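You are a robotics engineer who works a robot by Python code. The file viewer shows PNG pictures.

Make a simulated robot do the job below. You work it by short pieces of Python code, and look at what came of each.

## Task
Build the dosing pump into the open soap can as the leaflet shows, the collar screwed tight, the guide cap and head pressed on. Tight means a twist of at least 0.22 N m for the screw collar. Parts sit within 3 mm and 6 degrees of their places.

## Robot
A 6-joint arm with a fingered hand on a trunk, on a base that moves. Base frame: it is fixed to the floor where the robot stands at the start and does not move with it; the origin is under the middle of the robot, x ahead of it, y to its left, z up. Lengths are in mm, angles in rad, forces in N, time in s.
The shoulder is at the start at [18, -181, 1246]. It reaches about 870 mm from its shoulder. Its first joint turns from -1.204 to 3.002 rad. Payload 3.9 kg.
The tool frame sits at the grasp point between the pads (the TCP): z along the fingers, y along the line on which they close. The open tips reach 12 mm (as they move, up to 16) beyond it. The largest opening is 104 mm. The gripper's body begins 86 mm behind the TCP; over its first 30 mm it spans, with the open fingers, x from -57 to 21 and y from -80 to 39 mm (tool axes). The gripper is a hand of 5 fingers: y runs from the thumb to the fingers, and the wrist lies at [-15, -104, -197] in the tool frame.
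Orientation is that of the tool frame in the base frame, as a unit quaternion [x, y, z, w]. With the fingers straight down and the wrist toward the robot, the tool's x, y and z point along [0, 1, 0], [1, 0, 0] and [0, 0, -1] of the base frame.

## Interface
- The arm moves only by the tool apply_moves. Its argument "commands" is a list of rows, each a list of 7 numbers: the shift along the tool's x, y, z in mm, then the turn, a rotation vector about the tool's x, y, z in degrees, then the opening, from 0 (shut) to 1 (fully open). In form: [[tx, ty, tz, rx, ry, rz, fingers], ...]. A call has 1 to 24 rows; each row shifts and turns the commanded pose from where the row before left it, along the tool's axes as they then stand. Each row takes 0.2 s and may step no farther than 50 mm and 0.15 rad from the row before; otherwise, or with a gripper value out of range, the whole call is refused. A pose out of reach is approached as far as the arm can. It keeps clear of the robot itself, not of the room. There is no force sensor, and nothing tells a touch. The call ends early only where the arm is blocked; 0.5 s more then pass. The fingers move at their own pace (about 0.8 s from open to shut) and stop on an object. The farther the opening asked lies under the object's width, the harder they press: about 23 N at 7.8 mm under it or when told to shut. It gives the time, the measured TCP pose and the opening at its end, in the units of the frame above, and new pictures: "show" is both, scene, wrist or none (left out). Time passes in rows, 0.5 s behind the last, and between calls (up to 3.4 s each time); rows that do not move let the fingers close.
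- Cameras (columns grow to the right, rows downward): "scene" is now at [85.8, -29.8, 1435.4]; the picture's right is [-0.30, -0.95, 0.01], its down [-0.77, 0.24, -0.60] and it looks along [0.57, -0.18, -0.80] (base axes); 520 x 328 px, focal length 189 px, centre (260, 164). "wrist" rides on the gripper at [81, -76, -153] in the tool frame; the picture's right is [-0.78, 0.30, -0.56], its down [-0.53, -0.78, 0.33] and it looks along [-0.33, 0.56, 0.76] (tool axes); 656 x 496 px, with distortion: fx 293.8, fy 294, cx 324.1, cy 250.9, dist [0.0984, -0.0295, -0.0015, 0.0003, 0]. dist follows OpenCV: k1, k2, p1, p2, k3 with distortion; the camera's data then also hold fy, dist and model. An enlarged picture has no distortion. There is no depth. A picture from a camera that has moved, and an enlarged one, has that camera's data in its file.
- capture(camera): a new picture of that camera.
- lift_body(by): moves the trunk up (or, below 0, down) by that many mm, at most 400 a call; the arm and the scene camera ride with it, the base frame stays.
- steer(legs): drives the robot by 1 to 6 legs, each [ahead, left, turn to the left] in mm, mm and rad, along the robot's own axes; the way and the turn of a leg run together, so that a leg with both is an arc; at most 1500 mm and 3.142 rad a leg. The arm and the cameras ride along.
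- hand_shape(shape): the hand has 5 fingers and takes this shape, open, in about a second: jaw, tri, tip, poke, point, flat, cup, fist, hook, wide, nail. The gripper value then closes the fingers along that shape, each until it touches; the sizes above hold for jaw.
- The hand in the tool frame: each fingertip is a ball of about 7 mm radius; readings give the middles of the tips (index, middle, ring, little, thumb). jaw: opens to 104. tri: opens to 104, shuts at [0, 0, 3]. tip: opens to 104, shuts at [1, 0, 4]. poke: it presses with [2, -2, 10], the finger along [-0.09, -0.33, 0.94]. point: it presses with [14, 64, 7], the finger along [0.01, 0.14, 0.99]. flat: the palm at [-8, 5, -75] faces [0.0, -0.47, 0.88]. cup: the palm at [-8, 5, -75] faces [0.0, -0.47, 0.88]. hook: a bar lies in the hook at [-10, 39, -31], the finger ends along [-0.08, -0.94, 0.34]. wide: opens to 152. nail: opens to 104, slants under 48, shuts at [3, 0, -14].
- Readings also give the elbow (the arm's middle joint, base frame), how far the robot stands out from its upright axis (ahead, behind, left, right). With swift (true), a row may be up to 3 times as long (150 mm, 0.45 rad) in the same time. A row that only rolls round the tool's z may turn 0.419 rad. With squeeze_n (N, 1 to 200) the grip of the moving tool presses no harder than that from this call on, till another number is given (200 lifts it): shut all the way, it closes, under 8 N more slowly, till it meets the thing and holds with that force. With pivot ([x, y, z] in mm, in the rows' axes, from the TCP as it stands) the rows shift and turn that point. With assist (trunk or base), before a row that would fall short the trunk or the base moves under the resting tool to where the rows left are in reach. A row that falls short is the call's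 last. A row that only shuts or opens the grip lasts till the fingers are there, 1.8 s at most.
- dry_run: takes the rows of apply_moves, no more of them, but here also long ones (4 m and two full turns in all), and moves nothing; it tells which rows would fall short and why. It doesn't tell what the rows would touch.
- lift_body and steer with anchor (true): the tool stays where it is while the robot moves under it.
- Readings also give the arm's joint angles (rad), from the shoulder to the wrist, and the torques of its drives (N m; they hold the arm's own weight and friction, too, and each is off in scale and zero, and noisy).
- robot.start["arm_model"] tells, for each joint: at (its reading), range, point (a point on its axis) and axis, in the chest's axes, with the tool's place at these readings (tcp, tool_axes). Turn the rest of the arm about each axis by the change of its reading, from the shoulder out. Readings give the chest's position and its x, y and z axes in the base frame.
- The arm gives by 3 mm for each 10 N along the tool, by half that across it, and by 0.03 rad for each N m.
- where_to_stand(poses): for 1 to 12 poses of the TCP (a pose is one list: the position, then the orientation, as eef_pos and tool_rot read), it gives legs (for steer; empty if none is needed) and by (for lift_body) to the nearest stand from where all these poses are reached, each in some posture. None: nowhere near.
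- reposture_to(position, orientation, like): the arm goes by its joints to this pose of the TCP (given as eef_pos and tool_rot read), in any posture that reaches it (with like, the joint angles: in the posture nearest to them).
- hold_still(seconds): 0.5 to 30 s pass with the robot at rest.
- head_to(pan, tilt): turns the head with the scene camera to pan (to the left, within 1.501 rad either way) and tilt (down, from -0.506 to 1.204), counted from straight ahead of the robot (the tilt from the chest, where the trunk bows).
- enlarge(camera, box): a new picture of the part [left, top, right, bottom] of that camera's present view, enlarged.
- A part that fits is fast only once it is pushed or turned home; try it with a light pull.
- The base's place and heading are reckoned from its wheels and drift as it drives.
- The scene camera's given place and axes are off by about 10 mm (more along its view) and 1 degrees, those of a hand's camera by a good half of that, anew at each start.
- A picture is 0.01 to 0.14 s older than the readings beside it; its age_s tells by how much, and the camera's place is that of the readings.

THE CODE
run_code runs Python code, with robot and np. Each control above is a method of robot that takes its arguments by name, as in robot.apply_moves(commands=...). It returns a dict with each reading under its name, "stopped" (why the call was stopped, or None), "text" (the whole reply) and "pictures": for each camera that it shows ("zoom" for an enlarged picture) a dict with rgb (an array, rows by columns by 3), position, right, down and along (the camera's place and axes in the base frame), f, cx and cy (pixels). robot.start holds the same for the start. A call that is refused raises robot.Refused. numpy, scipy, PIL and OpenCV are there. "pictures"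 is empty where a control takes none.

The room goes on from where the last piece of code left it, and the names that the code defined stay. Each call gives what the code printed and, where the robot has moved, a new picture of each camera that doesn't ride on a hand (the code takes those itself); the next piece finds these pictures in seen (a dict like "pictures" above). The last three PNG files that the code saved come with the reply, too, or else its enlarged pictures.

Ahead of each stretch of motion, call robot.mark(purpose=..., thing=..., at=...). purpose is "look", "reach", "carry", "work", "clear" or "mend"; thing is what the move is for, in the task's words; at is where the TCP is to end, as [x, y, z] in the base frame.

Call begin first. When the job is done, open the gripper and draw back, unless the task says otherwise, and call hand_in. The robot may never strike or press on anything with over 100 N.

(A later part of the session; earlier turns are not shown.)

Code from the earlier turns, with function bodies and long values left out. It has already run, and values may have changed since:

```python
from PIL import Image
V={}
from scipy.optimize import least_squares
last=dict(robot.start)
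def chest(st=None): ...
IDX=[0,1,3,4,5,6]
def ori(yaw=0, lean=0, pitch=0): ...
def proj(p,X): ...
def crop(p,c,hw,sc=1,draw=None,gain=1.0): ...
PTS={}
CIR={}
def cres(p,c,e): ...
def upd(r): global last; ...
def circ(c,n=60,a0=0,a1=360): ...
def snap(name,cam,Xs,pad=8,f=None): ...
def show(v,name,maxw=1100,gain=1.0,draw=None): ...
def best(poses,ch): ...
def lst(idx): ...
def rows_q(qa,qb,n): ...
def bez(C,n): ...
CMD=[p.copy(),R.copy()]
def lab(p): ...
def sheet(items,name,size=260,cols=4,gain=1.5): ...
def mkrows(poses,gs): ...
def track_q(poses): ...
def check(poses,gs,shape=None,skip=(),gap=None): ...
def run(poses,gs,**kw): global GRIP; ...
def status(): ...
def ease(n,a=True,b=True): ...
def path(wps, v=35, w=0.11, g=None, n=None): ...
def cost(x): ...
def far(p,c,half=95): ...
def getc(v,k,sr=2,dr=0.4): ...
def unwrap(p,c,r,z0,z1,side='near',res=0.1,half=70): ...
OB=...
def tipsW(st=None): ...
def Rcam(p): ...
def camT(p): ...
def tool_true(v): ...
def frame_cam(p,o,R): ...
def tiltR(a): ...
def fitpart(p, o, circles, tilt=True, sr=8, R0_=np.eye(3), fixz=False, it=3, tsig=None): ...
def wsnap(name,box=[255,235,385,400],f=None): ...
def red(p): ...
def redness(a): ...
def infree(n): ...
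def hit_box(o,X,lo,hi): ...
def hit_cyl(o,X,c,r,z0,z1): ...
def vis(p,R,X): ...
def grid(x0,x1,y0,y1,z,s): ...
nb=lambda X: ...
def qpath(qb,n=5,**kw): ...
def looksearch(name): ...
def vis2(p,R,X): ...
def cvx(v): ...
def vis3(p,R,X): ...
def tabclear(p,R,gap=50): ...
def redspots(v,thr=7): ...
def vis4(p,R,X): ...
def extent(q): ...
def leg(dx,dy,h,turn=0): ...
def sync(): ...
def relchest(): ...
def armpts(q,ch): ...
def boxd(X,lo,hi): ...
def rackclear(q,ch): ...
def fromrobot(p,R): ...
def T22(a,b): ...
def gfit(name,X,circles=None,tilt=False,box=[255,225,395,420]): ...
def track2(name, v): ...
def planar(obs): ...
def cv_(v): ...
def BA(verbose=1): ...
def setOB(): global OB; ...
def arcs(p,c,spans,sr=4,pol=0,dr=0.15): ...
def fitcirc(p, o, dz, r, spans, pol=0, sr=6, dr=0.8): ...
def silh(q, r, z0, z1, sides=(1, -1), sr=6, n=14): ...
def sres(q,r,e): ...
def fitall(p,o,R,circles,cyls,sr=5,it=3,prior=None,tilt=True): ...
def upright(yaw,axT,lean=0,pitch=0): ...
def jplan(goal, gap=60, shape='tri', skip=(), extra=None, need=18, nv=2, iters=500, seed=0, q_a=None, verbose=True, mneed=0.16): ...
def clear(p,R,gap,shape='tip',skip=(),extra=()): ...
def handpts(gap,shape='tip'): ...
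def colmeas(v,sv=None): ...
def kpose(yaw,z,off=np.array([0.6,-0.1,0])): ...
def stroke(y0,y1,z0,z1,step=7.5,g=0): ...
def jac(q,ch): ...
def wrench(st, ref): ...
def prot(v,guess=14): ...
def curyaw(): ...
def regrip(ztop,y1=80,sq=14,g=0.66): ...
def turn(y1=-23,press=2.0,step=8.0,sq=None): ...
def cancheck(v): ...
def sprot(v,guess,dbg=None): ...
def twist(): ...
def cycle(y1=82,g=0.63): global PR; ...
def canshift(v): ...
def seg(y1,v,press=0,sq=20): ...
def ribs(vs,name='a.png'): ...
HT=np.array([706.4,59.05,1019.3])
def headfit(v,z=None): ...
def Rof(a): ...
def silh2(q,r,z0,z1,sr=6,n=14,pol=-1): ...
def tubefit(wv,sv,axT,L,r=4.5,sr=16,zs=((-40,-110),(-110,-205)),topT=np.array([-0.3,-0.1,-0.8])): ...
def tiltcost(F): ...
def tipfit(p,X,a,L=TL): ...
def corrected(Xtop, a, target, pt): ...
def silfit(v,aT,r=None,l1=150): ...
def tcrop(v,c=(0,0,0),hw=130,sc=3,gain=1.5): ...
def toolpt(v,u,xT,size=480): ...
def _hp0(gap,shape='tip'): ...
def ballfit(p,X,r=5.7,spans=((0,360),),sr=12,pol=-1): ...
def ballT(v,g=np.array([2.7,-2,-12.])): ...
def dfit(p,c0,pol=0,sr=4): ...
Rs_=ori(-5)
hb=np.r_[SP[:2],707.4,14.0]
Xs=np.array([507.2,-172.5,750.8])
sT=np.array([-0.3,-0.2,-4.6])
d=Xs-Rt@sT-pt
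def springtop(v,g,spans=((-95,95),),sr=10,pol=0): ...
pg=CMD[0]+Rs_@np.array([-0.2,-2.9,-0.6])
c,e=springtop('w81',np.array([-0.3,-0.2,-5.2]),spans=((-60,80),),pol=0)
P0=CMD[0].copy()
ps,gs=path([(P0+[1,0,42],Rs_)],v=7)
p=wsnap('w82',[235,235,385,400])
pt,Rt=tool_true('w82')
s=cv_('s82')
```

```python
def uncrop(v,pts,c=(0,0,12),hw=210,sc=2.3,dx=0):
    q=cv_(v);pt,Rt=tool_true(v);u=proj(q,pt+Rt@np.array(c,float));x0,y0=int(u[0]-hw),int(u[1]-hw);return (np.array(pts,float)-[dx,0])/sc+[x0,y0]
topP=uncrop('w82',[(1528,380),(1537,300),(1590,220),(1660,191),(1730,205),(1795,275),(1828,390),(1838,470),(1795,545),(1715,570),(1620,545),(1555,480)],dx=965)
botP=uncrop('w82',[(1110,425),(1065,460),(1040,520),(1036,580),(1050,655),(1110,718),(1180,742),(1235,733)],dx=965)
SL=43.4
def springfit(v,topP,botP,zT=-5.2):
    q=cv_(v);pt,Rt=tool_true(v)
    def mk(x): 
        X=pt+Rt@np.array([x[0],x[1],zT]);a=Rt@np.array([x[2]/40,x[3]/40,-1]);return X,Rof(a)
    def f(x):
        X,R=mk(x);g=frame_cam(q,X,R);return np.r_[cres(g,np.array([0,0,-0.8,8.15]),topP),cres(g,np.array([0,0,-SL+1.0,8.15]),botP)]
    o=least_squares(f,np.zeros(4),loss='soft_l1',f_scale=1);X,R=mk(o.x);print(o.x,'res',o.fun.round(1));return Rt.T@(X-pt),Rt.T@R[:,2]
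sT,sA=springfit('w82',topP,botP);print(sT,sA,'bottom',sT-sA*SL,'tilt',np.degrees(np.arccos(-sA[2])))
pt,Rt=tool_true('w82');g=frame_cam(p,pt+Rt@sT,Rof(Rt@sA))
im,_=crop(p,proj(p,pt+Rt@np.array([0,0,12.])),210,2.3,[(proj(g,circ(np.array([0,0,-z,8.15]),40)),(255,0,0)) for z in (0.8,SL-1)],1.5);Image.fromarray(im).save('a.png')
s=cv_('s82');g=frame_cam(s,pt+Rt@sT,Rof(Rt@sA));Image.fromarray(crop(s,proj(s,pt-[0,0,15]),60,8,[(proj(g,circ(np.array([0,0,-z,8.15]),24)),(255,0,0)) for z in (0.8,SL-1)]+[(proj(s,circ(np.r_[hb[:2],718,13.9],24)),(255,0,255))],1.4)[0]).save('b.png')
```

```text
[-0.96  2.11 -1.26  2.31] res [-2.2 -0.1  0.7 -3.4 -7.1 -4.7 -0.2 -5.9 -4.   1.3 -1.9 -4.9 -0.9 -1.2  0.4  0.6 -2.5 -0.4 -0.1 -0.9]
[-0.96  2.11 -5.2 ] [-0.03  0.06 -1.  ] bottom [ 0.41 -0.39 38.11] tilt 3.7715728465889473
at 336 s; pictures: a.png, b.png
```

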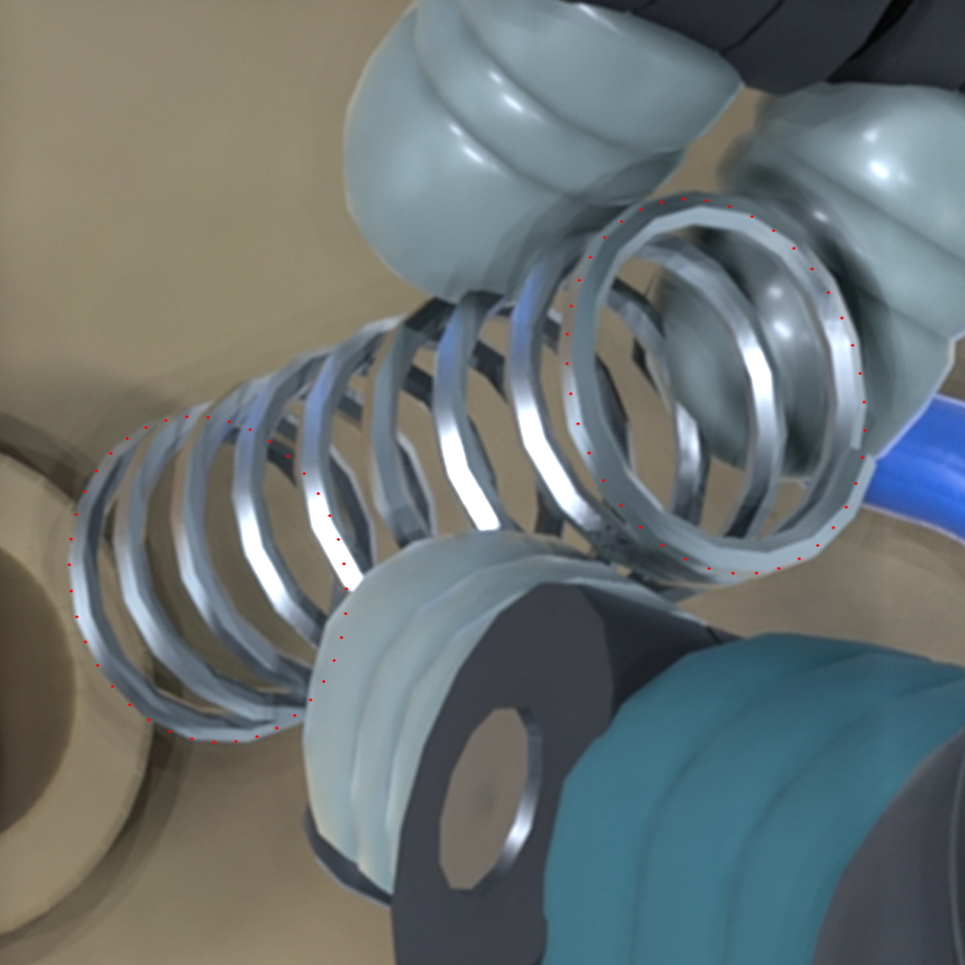

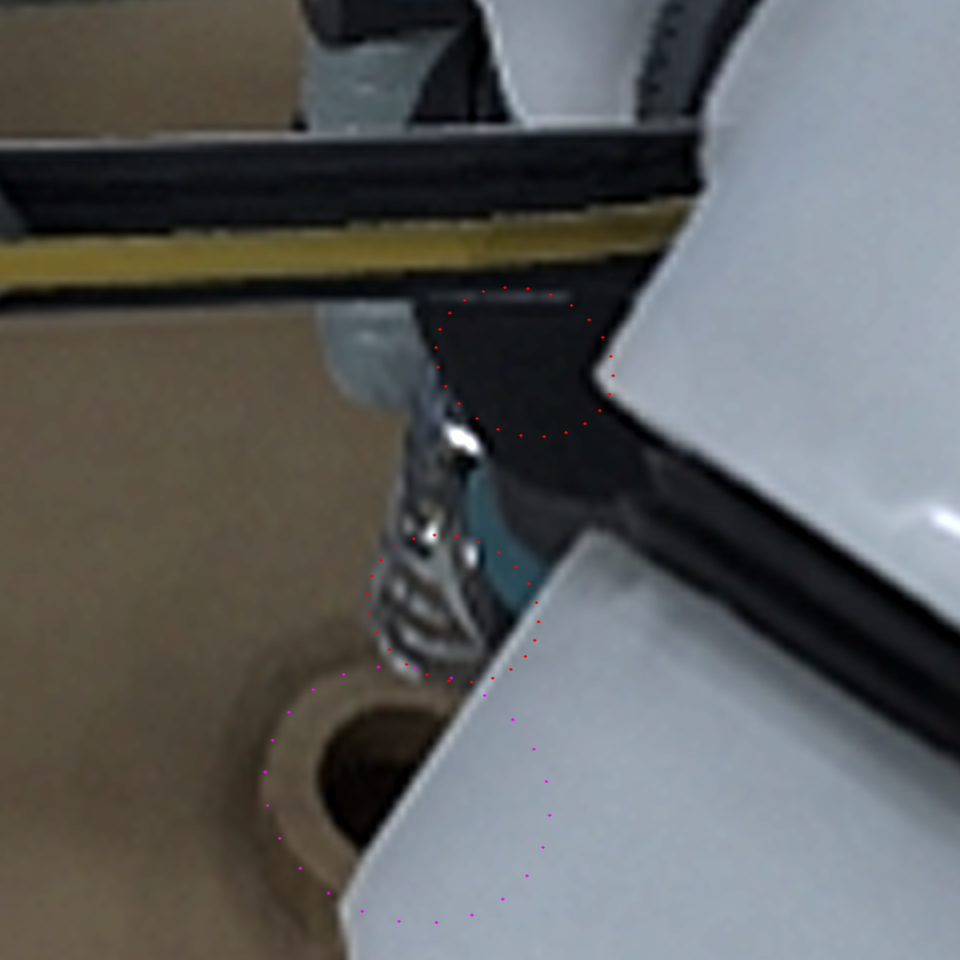

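```python
OB['spring']=[(hb[0],hb[1],14,718)]
HELD=np.array([np.r_[sT-sA*l,8.3] for l in np.linspace(15,SL-4,4)])
Ru=upright(45,sA);sB=sT-sA*SL
gs_=np.r_[HT[:2],HT[2]+13]-Ru@sB-np.array([-0.5,0.2,2.4])
w=jplan((gs_+[-12,0,8],Ru),gap=10,need=34,iters=500,mneed=0.22,nv=2)
for a_,b in w: print(a_,np.degrees(np.arctan2(b[1,1],b[0,1])).round(),b[:,2],'%.0f %s'%clear(a_,b,10,'tri'))
ps,gs=path(w+[(gs_,Ru)],v=30,w=0.08);ok=check(ps,gs,gap=10);print([round(clear(a_,b,10,'tri')[0]) for a_,b in ps]);Q,_=track_q(ps);print(np.abs(np.diff(Q,axis=0)).max(1))
```

```text
len 521 ang 53 clear 34.1 margin 0.41 extra 0.0 elbow ymin -317
[ 531.25 -175.58  816.99] -1.0 [-0.03  0.   -1.  ] 57 spring
[ 562.27 -172.66  851.62] 2.0 [-0.06 -0.   -1.  ] 70 th
[ 608.91 -161.69  905.42] 3.0 [-0.06 -0.02 -1.  ] 47 can
[ 659.29 -143.2   980.81] 3.0 [-0.05 -0.02 -1.  ] 35 handle
[ 690.69 -114.46 1052.91] 6.0 [-0.05  0.   -1.  ] 35 handle
[ 701.64  -70.11 1089.97] 16.0 [-0.05  0.01 -1.  ] 44 handle
[ 701.23  -10.63 1090.63] 30.0 [-0.01  0.   -1.  ] 44 handle
[ 693.06   58.13 1075.96] 45.0 [ 0.06  0.02 -1.  ] 14 hous
rows 23 maxstep 31.0 mm 0.078 rad ikerr 0.0 margin 0.42 dq 0.10 clear 5.6 hous @22 qend [ 0.69  0.37  1.47  0.5  -1.48 -0.25]
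dry: every row is in reach
[34, 50, 60, 70, 64, 52, 43, 37, 36, 35, 37, 34, 36, 41, 44, 44, 43, 45, 36, 23, 17, 12, 6]
[0.08 0.1  0.1  0.06 0.07 0.08 0.08 0.09 0.09 0.09 0.09 0.09 0.09 0.08 0.07 0.07 0.07 0.07 0.07 0.06 0.04 0.06]
at 336 s; pictures: scene
```

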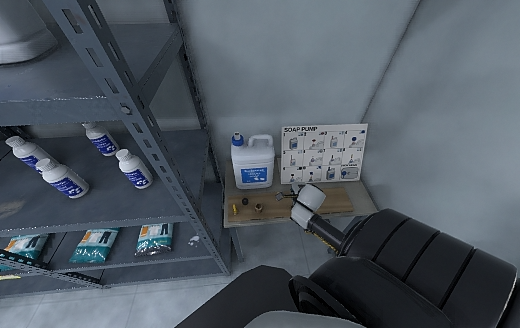

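```python
ps,gs=path(w[:-1]+[(gs_+[-1,-14,13],upright(41,sA)),(gs_,Ru)],v=31,w=0.085);ok=check(ps,gs,gap=10);print([round(clear(a_,b,10,'tri')[0]) for a_,b in ps])
if ok and len(ps)<=24:
    run(ps,gs)
    p=wsnap('w83',[205,235,385,400]);pt,Rt=tool_true('w83');g=frame_cam(p,pt+Rt@sT,Rof(Rt@sA))
    oh,_,eh,rms=fitpart(p,HT,[(0,12.05,80,280,0),(0,10.0,110,250,0)],tilt=False,sr=7,fixz=True);print('housing',oh,rms,'bottom',pt+Rt@sB,'axis',Rt@sA)
    im,_=crop(p,proj(p,pt+Rt@np.array([0,0,22.])),260,2,[(proj(g,circ(np.array([0,0,-z,8.15]),40)),(255,0,0)) for z in (0.8,SL-1)]+[(eh,(255,0,255))],1.3);Image.fromarray(im).save('a.png')
    snap('s83','scene',[HT+[0,0,70],HT-[0,0,50]],12);s=cv_('s83');g=frame_cam(s,pt+Rt@sT,Rof(Rt@sA))
    im,_=crop(s,proj(s,HT+[0,0,20]),60,8,[(proj(g,circ(np.array([0,0,-z,8.15]),24)),(255,0,0)) for z in (0.8,SL-1)]+[(proj(s,circ(np.r_[oh,12.05],30)),(255,0,255))],1.3);Image.fromarray(im).save('b.png')
```

```text
rows 21 maxstep 34.4 mm 0.086 rad ikerr 0.0 margin 0.42 dq 0.10 clear 5.6 hous @20 qend [ 0.69  0.37  1.47  0.5  -1.48 -0.25]
dry: every row is in reach
[35, 51, 61, 73, 60, 48, 40, 35, 36, 36, 34, 36, 40, 44, 44, 43, 46, 32, 20, 12, 6]
t 340.4 tcp [ 707.3   58.7 1072. ] err [2.24 0.57 4.04] roterr [-0.07 -0.01 -0.44] gap 9.8 tips [6.9, 9.6, 3.6] [-9.7, 9.9, 3.5] [0.5, -14.6, 3.2] 
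  q [0.689, 0.363, 0.0, 1.494, 0.489, -1.496, -0.237] tq [16.1, 6.28, 0.04, 8.0, -0.36, 1.25, -0.11] chest [-15.0, 23.4, 1340.5]
housing [ 706.49   59.26 1019.3 ] 0.24369396152668188 bottom [ 708.03   58.   1033.53] axis [0. 0. 1.]
at 340 s; pictures: scene, a.png, b.png
```

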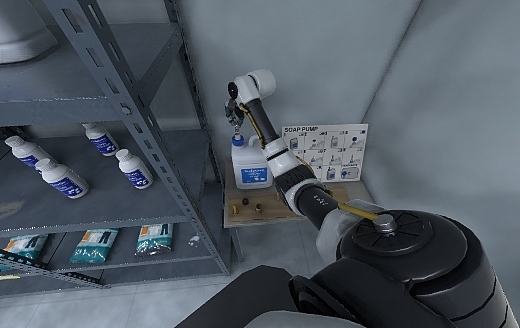

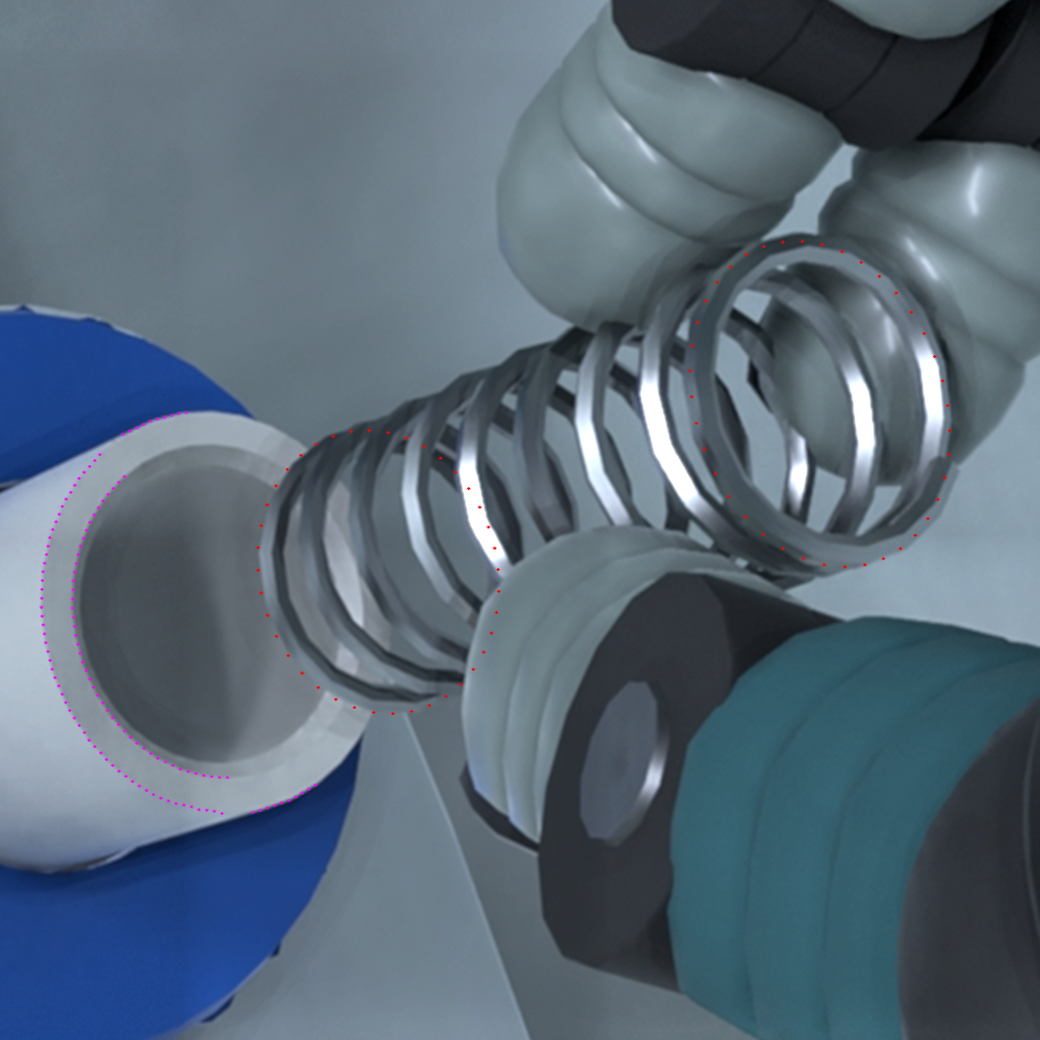

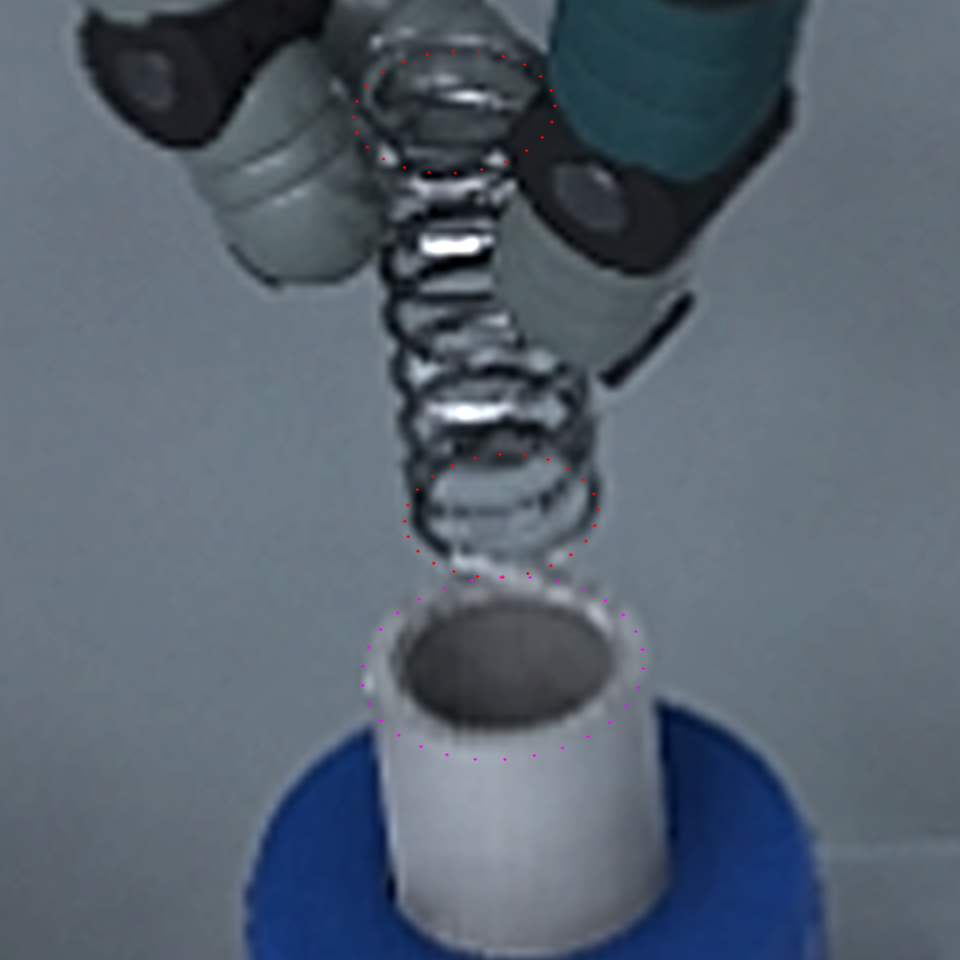

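```python
d=np.array([-1.55,1.0,-12.5]);c0=CMD[0].copy()
run([(c0+d*[a,a,b],Ru) for a,b in ((0.5,0.2),(0.9,0.55),(1,0.85),(1,1))],[0]*4)
p=wsnap('w84',[205,235,385,400]);pt,Rt=tool_true('w84');g=frame_cam(p,pt+Rt@sT,Rof(Rt@sA))
oh,_,eh,rms=fitpart(p,HT,[(0,12.05,80,280,0)],tilt=False,sr=7,fixz=True);print('housing',oh,rms,'bottom',pt+Rt@sB,'axis',Rt@sA)
im,_=crop(p,proj(p,pt+Rt@np.array([0,0,34.])),170,3,[(proj(g,circ(np.array([0,0,-z,8.15]),40)),(255,0,0)) for z in (0.8,SL-1)]+[(eh,(255,0,255))],1.3);Image.fromarray(im).save('a.png')
snap('s84','scene',[HT+[0,0,70],HT-[0,0,50]],12);s=cv_('s84')
im,_=crop(s,proj(s,HT+[0,0,10]),45,10,[],1.3);Image.fromarray(im).save('b.png')
```

```text
t 342.3 tcp [ 702.4   59.1 1057.8] err [-1.11 -0.03  2.34] roterr [-0.07 -0.01 -0.44] gap 9.5 tips [6.9, 9.6, 3.6] [-9.7, 9.9, 3.5] [-1.8, -15.0, 3.6] 
  q [0.658, 0.358, 0.0, 1.501, 0.483, -1.473, -0.237] tq [15.36, 6.8, 0.02, 8.41, -0.37, 1.08, -0.14] chest [-15.1, 23.4, 1340.5]
housing [ 705.16   58.56 1019.3 ] 0.2534882312741921 bottom [ 702.85   58.11 1020.61] axis [0. 0. 1.]
at 342 s; pictures: scene, a.png, b.png
```

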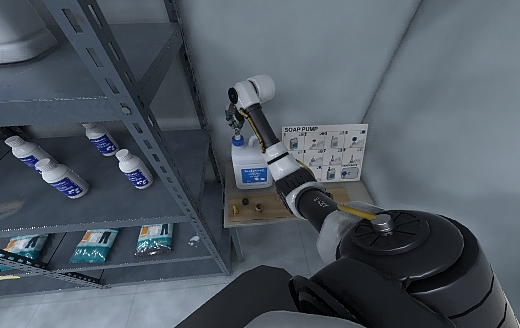

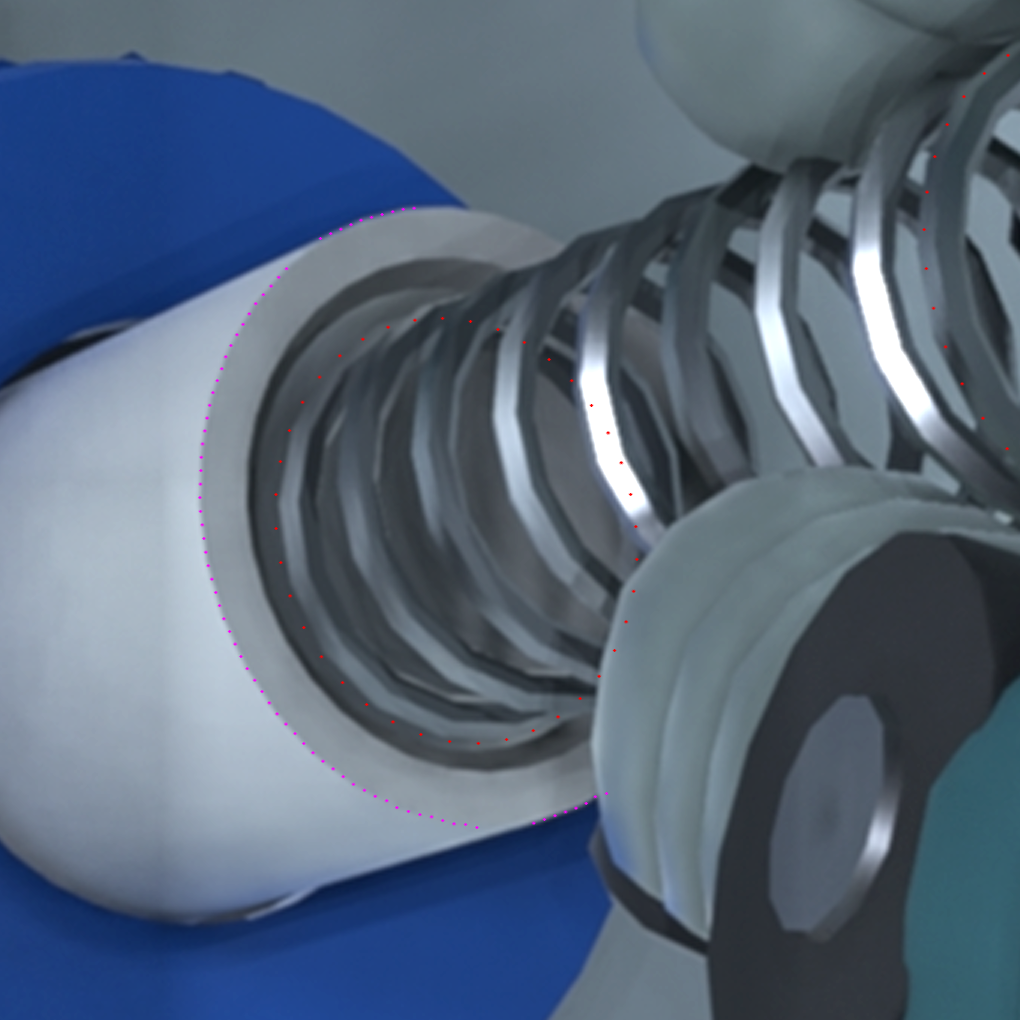

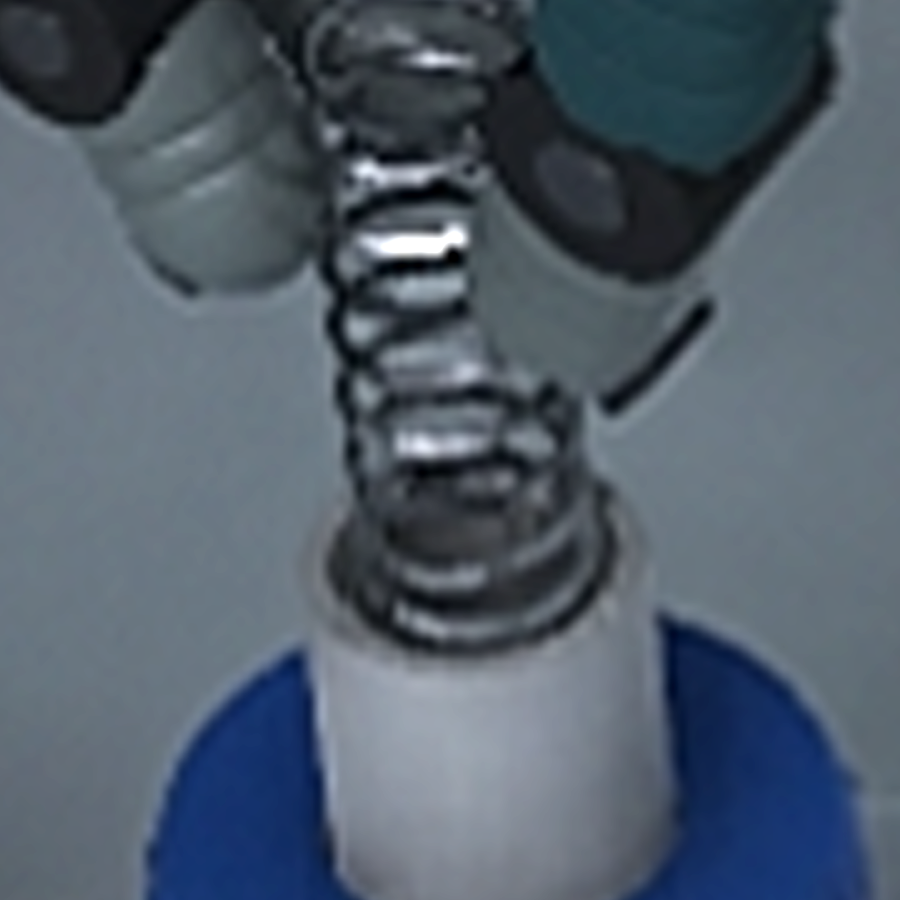

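```python
c0=CMD[0].copy()
run([(c0+d,Ru) for d in ([1.2,0.4,0],[1.6,0.55,-0.7],[1.6,0.55,-2.2],[1.6,0.55,-4],[1.6,0.55,-7],[1.6,0.55,-11],[1.6,0.55,-15],[1.6,0.55,-19],[1.6,0.55,-22],[1.6,0.55,-23.5])],[0]*10)
p=wsnap('w85',[205,235,385,400]);pt,Rt=tool_true('w85');g=frame_cam(p,pt+Rt@sT,Rof(Rt@sA))
oh,_,eh,rms=fitpart(p,HT,[(0,12.05,120,230,0)],tilt=False,sr=7,fixz=True);print('housing',oh,rms,'top',pt+Rt@sT)
im,_=crop(p,proj(p,pt+Rt@np.array([0,0,12.])),220,2.3,[(proj(g,circ(np.array([0,0,-0.8,8.15]),40)),(255,0,0)),(eh,(255,0,255))],1.3);Image.fromarray(im).save('a.png')
```

```text
t 344.5 tcp [ 702.8   59.2 1034.6] err [-2.31 -0.48  2.64] roterr [-0.17  0.04 -0.59] gap 9.5 tips [6.9, 9.6, 3.6] [-8.9, 9.8, 4.0] [-1.8, -15.0, 3.6] 
  q [0.628, 0.351, 0.0, 1.473, 0.478, -1.417, -0.253] tq [15.31, 5.76, -0.29, 8.0, -0.35, 1.1, -0.11] chest [-15.0, 23.5, 1340.5]
housing [ 705.42   58.97 1019.3 ] 0.41659952468198397 top [ 704.87   59.06 1039.08]
at 345 s; pictures: scene, a.png
```

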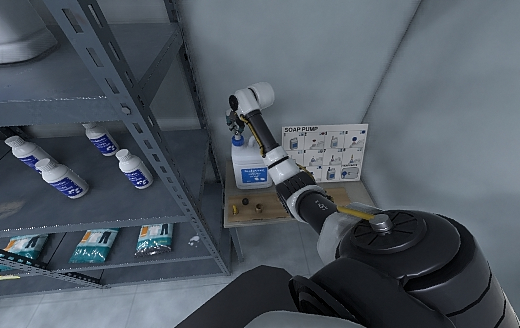

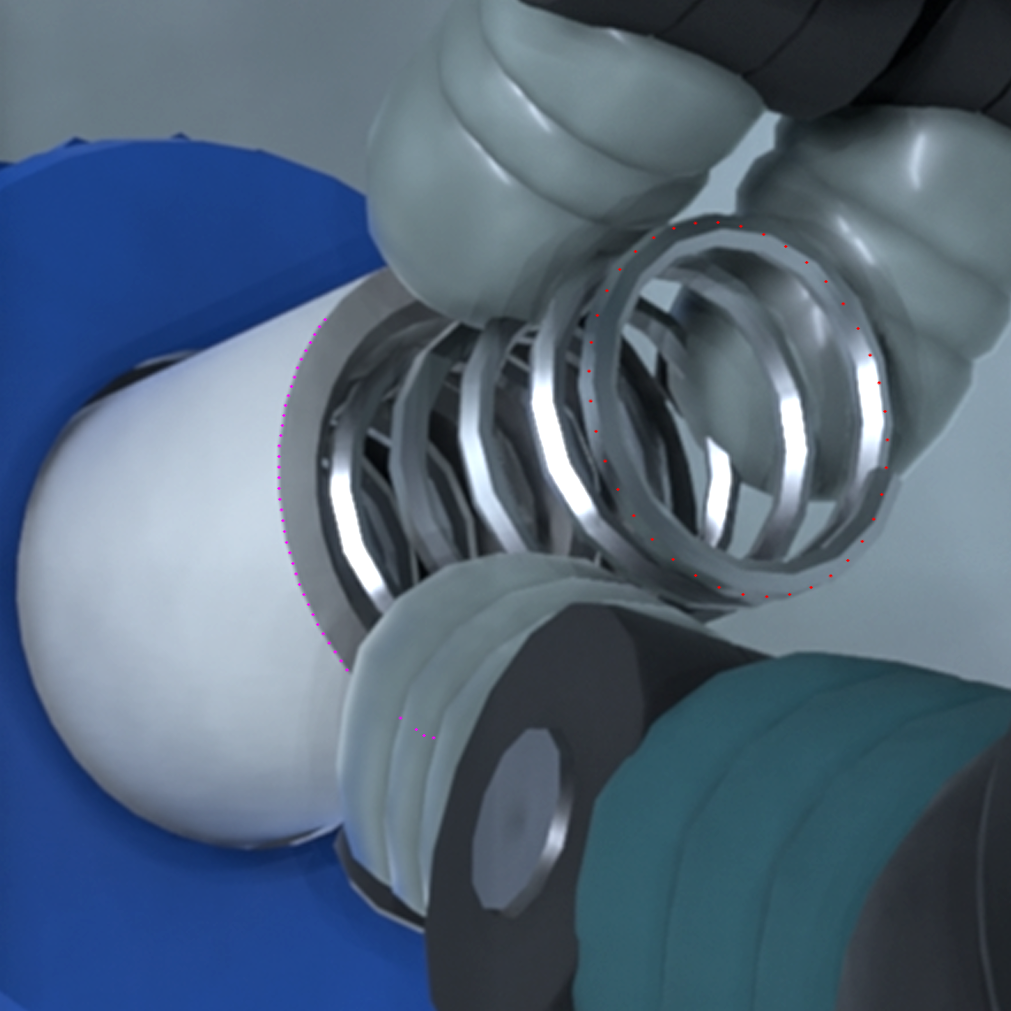

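```python
c1=CMD[0].copy()
robot.mark(purpose='clear',thing='spring',at=list(c1+[0,0,30]))
run([(c1,Ru)]*2+[(c1+[0,0,6],Ru),(c1+[-3,0,18],Ru),(c1+[-6,1,28],Ru)],[0.2,0.36,0.5,0.6,0.7])
HELD=np.zeros((0,4))
p=wsnap('w86',[205,235,385,400]);show('w86','a.png',gain=1.3)
PP=PTS['m_pist'];ch=chest(last)
for yaw in range(30,101,10):
    R=ori(yaw);m,Q=best([(np.r_[PP[:2],z],R) for z in (760,815,860)],ch);print(yaw,m,Q[0][IDX],'%.0f %s'%clear(np.r_[PP[:2],761],R,40,'tip',skip=('pist',)))
```

```text
t 347.1 tcp [ 697.7   59.8 1061.2] err [-1.41 -0.88  1.24] roterr [-0.17  0.04 -0.59] gap 73.1 tips [9.0, 43.5, 4.2] [-9.2, 44.6, 4.0] [0.4, -44.5, 3.2] 
  q [0.651, 0.354, 0.0, 1.531, 0.478, -1.491, -0.223] tq [16.08, 6.55, -0.13, 8.2, -0.26, 1.18, -0.15] chest [-15.2, 23.6, 1340.5]
w86 scale 1
30 [-0.04 -0.06 -0.05] [ 0.07 -0.03  1.41 -0.05 -0.83  0.03] 45 rack
40 [0.02 0.01 0.02] [ 0.08  0.01  1.43  0.13 -0.87 -0.2 ] 58 cap
50 [0.09 0.08 0.09] [ 0.1   0.06  1.43  0.31 -0.92 -0.43] 55 cap
60 [0.16 0.15 0.17] [ 0.13  0.1   1.41  0.46 -0.99 -0.64] 51 cap
70 [0.23 0.23 0.25] [ 0.17  0.13  1.37  0.6  -1.07 -0.83] 48 cap
80 [0.26 0.29 0.31] [ 0.22  0.16  1.31  0.7  -1.15 -1.02] 44 cap
90 [0.28 0.31 0.33] [ 0.28  0.18  1.23  0.77 -1.24 -1.2 ] 41 cap
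100 [0.29 0.32 0.34] [ 0.36  0.18  1.13  0.81 -1.33 -1.38] 38 cap
at 347 s; pictures: scene, a.png
```

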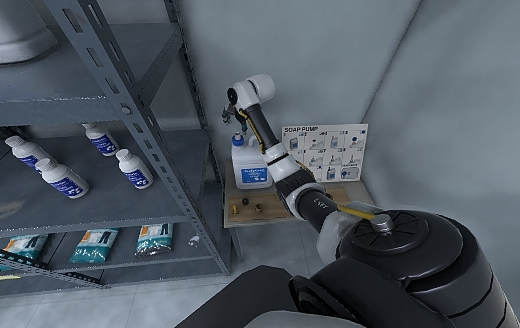

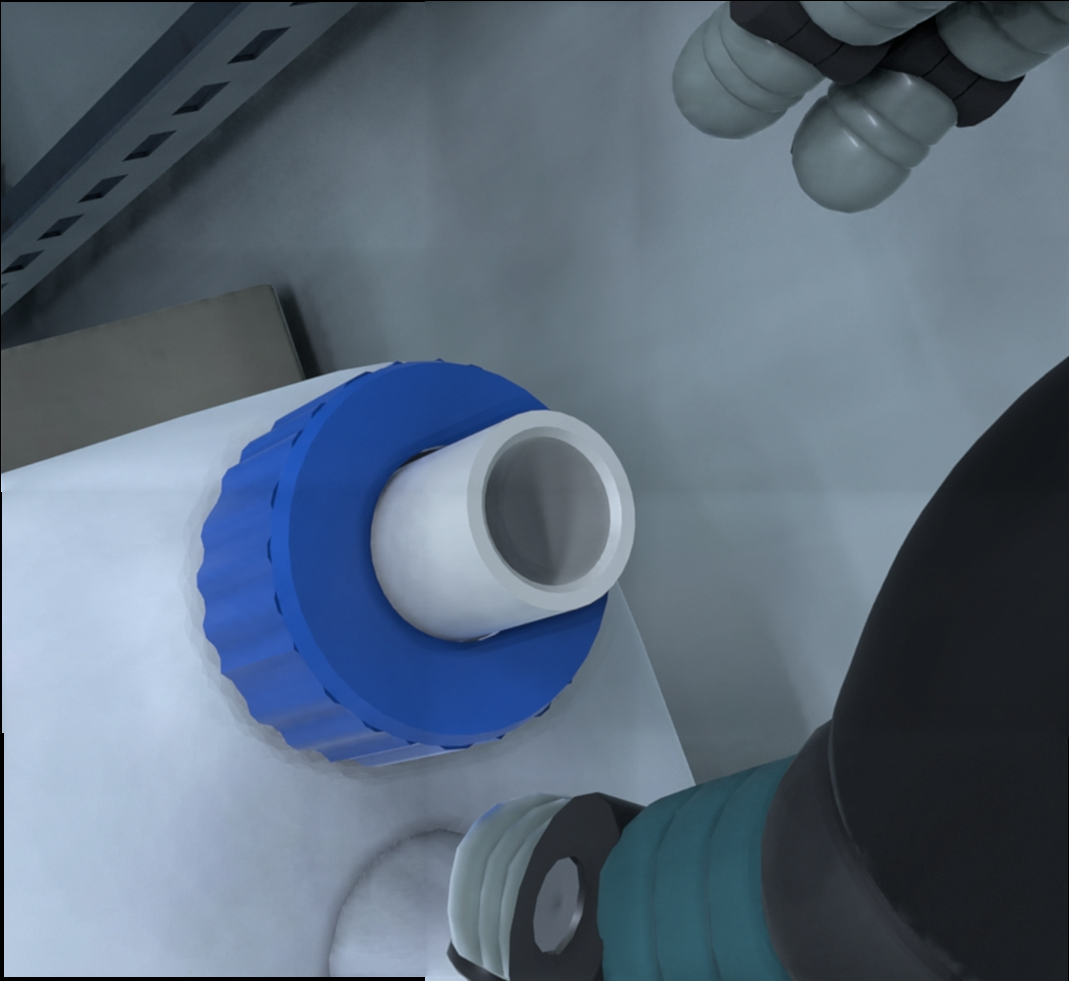

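```python
robot.mark(purpose='reach',thing='piston',at=[PP[0],PP[1],762])
upd(robot.hand_shape(shape='tip'));GRIP=1.0;SHAPE='tip'
Rp=ori(78);w=jplan((np.r_[PP[:2],815],Rp),gap=60,shape='tip',need=32,iters=400,mneed=0.2,nv=2)
for a_,b in w: print(a_,np.degrees(np.arctan2(b[1,1],b[0,1])).round(),b[:,2],'%.0f %s'%clear(a_,b,60,'tip'))
ps,gs=path(w,v=32,w=0.10,g=[0.85,0.7,0.6,0.5,0.45,0.42,0.42,0.42]);ok=check(ps,gs);print([round(clear(a_,b,104*g,'tip')[0]) for (a_,b),g in zip(ps,gs)]);Q,_=track_q(ps);print(np.abs(np.diff(Q,axis=0)).max(1))
```

```text
len 323 ang 34 clear 33.3 margin 0.28 extra 0.0 elbow ymin -116
[ 670.66   69.95 1049.92] 47.0 [ 0.07  0.02 -1.  ] 33 hous
[ 642.67   76.98 1031.59] 50.0 [ 0.07  0.03 -1.  ] 44 hous
[ 613.65   84.01 1007.2 ] 54.0 [ 0.07  0.03 -1.  ] 47 hous
[585.43  90.64 975.65] 59.0 [ 0.06  0.02 -1.  ] 47 can
[561.25  96.03 939.3 ] 64.0 [ 0.05  0.   -1.  ] 39 can
[543.85  99.44 899.74] 69.0 [ 0.03 -0.   -1.  ] 42 can
[531.32 100.29 857.86] 74.0 [ 0.02 -0.   -1.  ] 53 can
[519.14  98.32 815.  ] 78.0 [ 0.  0. -1.] 44 pist
rows 13 maxstep 30.3 mm 0.066 rad ikerr 0.0 margin 0.28 dq 0.09 clear 36.7 can @7 qend [ 0.18  0.18  1.53  0.66 -1.28 -0.86]
dry: every row is in reach
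[46, 41, 42, 47, 44, 47, 44, 37, 43, 51, 57, 49, 41]
[0.07 0.07 0.07 0.06 0.06 0.07 0.08 0.09 0.09 0.08 0.05 0.03]
at 348 s; pictures: scene
```

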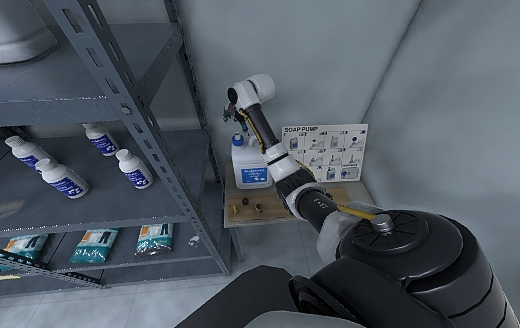

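```python
run(ps,gs)
p=wsnap('w87',[190,235,385,410])
show('w87','a.png',gain=1.5,draw=[(proj(p,circ(np.r_[PP,5],20)),(255,0,0)),(proj(p,circ(np.r_[PP[:2],707.4,14])),(255,0,255))])
snap('s87','scene',[PP+[0,0,70],np.r_[PP[:2],700],CIR['cap_i'][:3]],12);show('s87','b.png',gain=1.4)
pw=robot.capture(camera='wrist')['pictures']['wrist'];Image.fromarray(pw['rgb']).save('c.png')
```

```text
t 351.6 tcp [518.8  98.1 816.2] err [-0.34 -0.22  1.2 ] roterr [-0.01 -0.11 -0.17] gap 42.6 tips [-0.5, 29.3, 4.1] [-9.0, -3.6, -46.5] [0.1, -29.8, 2.7] 
  q [0.182, 0.173, 0.0, 1.55, 0.644, -1.285, -0.852] tq [10.88, 3.32, -0.08, 8.94, -0.14, 0.81, -0.16] chest [-16.2, 23.5, 1339.2]
w87 scale 0.9507346585998271
s87 scale 1
at 352 s; pictures: scene, a.png, b.png, c.png
```

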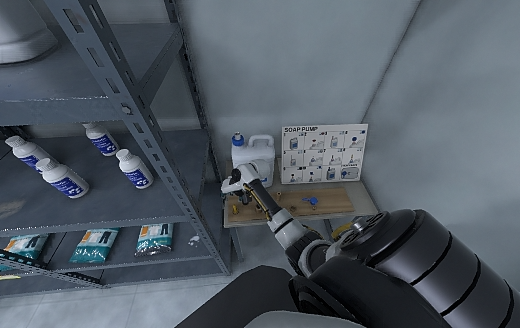

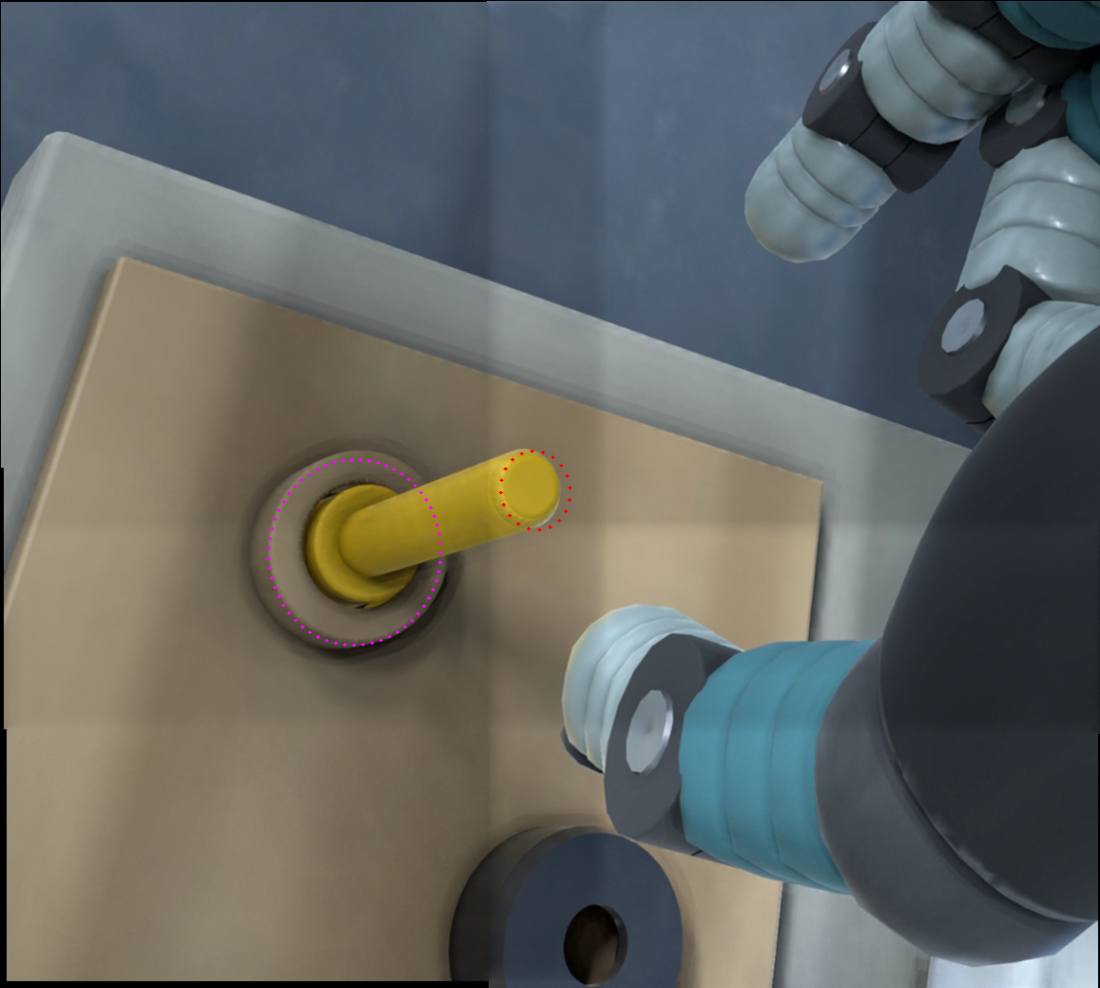

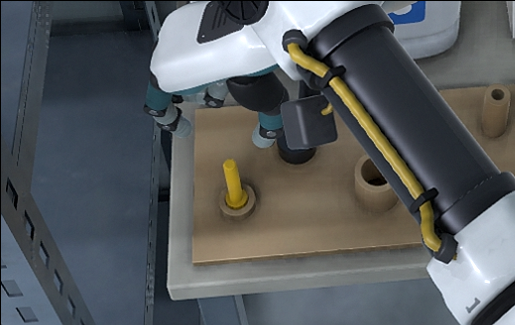

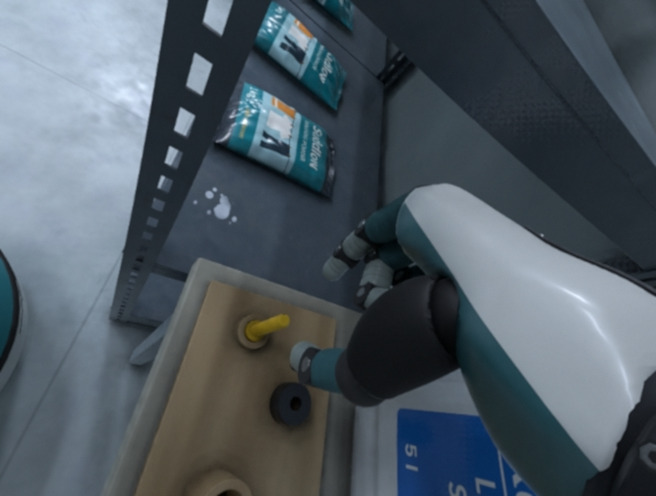

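```python
def cfit(p,c,spans,free=(0,1,3),sr=6,pol=0,dr=0.3):
    c=np.array(c,float);free=list(free)
    for k in range(3):
        e=arcs(p,c,spans,sr=sr if k==0 else 1.5,dr=dr if k==0 else 0.08,pol=pol)
        def f(x): cc=c.copy();cc[free]=x;return cres(p,cc,e)
        o=least_squares(f,c[free],loss='soft_l1',f_scale=0.4);c[free]=o.x
    print(c,'rms %.2f'%np.sqrt(np.mean(o.fun**2)),len(e));return c,e
hb2,e1=cfit(p,np.r_[PP[:2]+[-1,0],707.4,15],[(95,265)],pol=0,sr=8,dr=0.6)
ct,e2=cfit(p,np.r_[hb2[:2],767.5,4.2],[(-180,180)],sr=6,dr=0.5)
cb,e3=cfit(p,np.r_[hb2[:2],717,8.5],[(60,300)],free=(2,3),sr=6,dr=0.5,pol=-1)
im,_=crop(p,proj(p,np.r_[hb2[:2],735]),190,2.7,[(e1,(255,0,255)),(e2,(255,0,0)),(e3,(0,255,0))],1.4);Image.fromarray(im).save('a.png')
print(PP,[ (v) for v in V if V[v]['cam']=='wrist' and v in ('w13b','w31','w5','w6','w7','w8','w9','w10')])
```

```text
[516.8   97.6  707.4   14.24] rms 0.40 49
[517.23  98.09 767.5    4.91] rms 0.42 44
[516.8   97.6  718.02   8.54] rms 0.26 57
[519.14  98.32 766.93] ['w5', 'w6', 'w7', 'w8', 'w9', 'w10', 'w13b', 'w31']
at 352 s; pictures: a.png
```

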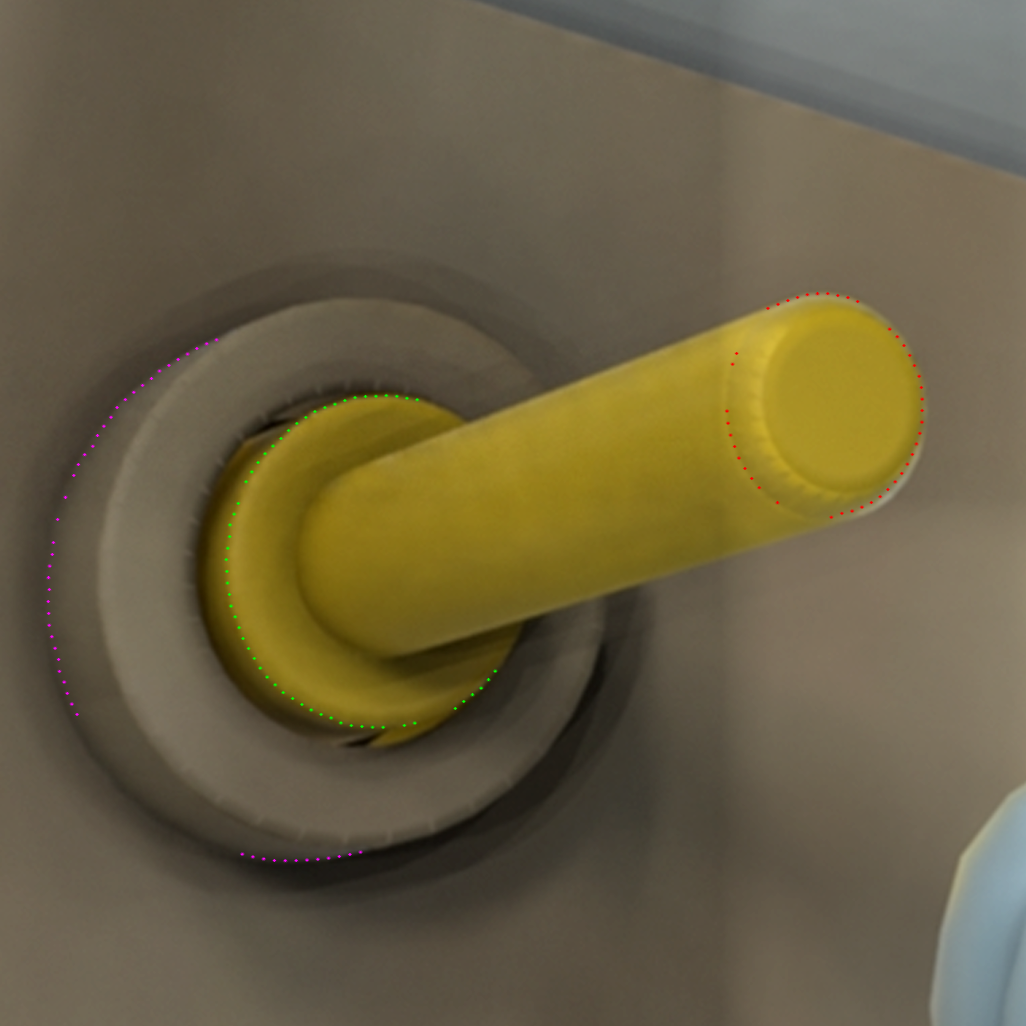

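```python
ct,e2=cfit(p,np.array([517.6,98.3,767.4,3.9]),[(-180,180)],sr=3,dr=0.3)
ct2,e2b=cfit(p,np.array([517.6,98.3,766.4,4.9]),[(70,290)],sr=3,dr=0.2)
pt,Rt=tool_true('w87');print(pt)
Xp=np.r_[(ct[:2]+ct2[:2])/2,767.4];pT=np.array([0,-0.3,-4.5])
d=Xp-Rt@pT-pt;print(d);pg=CMD[0]+d
ps,gs=path([(np.r_[pg[:2],pg[2]+25],Rp),(pg,Rp)],v=8,g=[0.38,0.3])
if check(ps,gs,skip=('pist',)):
    run(ps,gs);p=wsnap('w88',[215,245,385,400]);pt,Rt=tool_true('w88')
    c1,e1=cfit(p,np.r_[Xp,ct[3]],[(-180,180)],sr=16,dr=0.1,free=(0,1));c2,e2=cfit(p,np.r_[c1[:2],766.4,4.9],[(70,290)],sr=3,dr=0.1,free=(0,1))
    c3,e3=cfit(p,np.r_[c1[:2],718,8.54],[(70,290)],sr=8,dr=0.1,pol=-1,free=(0,1))
    print(pt,[Rt.T@(c[:3]-pt) for c in (c1,c2,c3)])
    show('w88','a.png',gain=1.5,draw=[(e1,(255,0,0)),(e2,(255,0,0)),(e3,(0,255,0)),(proj(p,np.array([pt+Rt@np.array(last['fingertips'][i]) for i in (0,4)])),(255,0,0))])
```

```text
[517.89  98.36 767.4    4.33] rms 0.43 39
[517.46  98.26 766.4    4.96] rms 0.50 29
[518.71  97.17 817.93]
[ -0.94   1.43 -55.03]
rows 9 maxstep 8.3 mm 0.000 rad ikerr 0.0 margin 0.26 dq 0.03 clear 46.0 cap @8 qend [ 0.21  0.15  1.33  0.67 -1.14 -0.98]
dry: every row is in reach
t 353.9 tcp [518.2  99.1 763. ] err [ 0.   -0.65  3.03] roterr [-0.01 -0.11 -0.17] gap 26.7 tips [0.4, 22.3, 3.9] [-7.7, -3.7, -47.4] [-0.1, -20.9, 2.8] 
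  q [0.204, 0.148, 0.0, 1.351, 0.66, -1.145, -0.967] tq [11.3, 4.06, -0.07, 8.73, -0.03, 0.7, -0.15] chest [-16.2, 23.6, 1339.2]
[518.63  98.95 767.4    4.33] rms 0.67 48
[518.48  98.97 766.4    4.9 ] rms 0.50 32
[517.05  98.05 718.     8.54] rms 0.43 60
[518.02  98.92 762.01] [array([-0.6 ,  0.16, -5.39]), array([-0.45,  0.16, -4.39]), array([ 0.88, -1.11, 44.  ])]
w88 scale 1
at 354 s; pictures: scene, a.png
```

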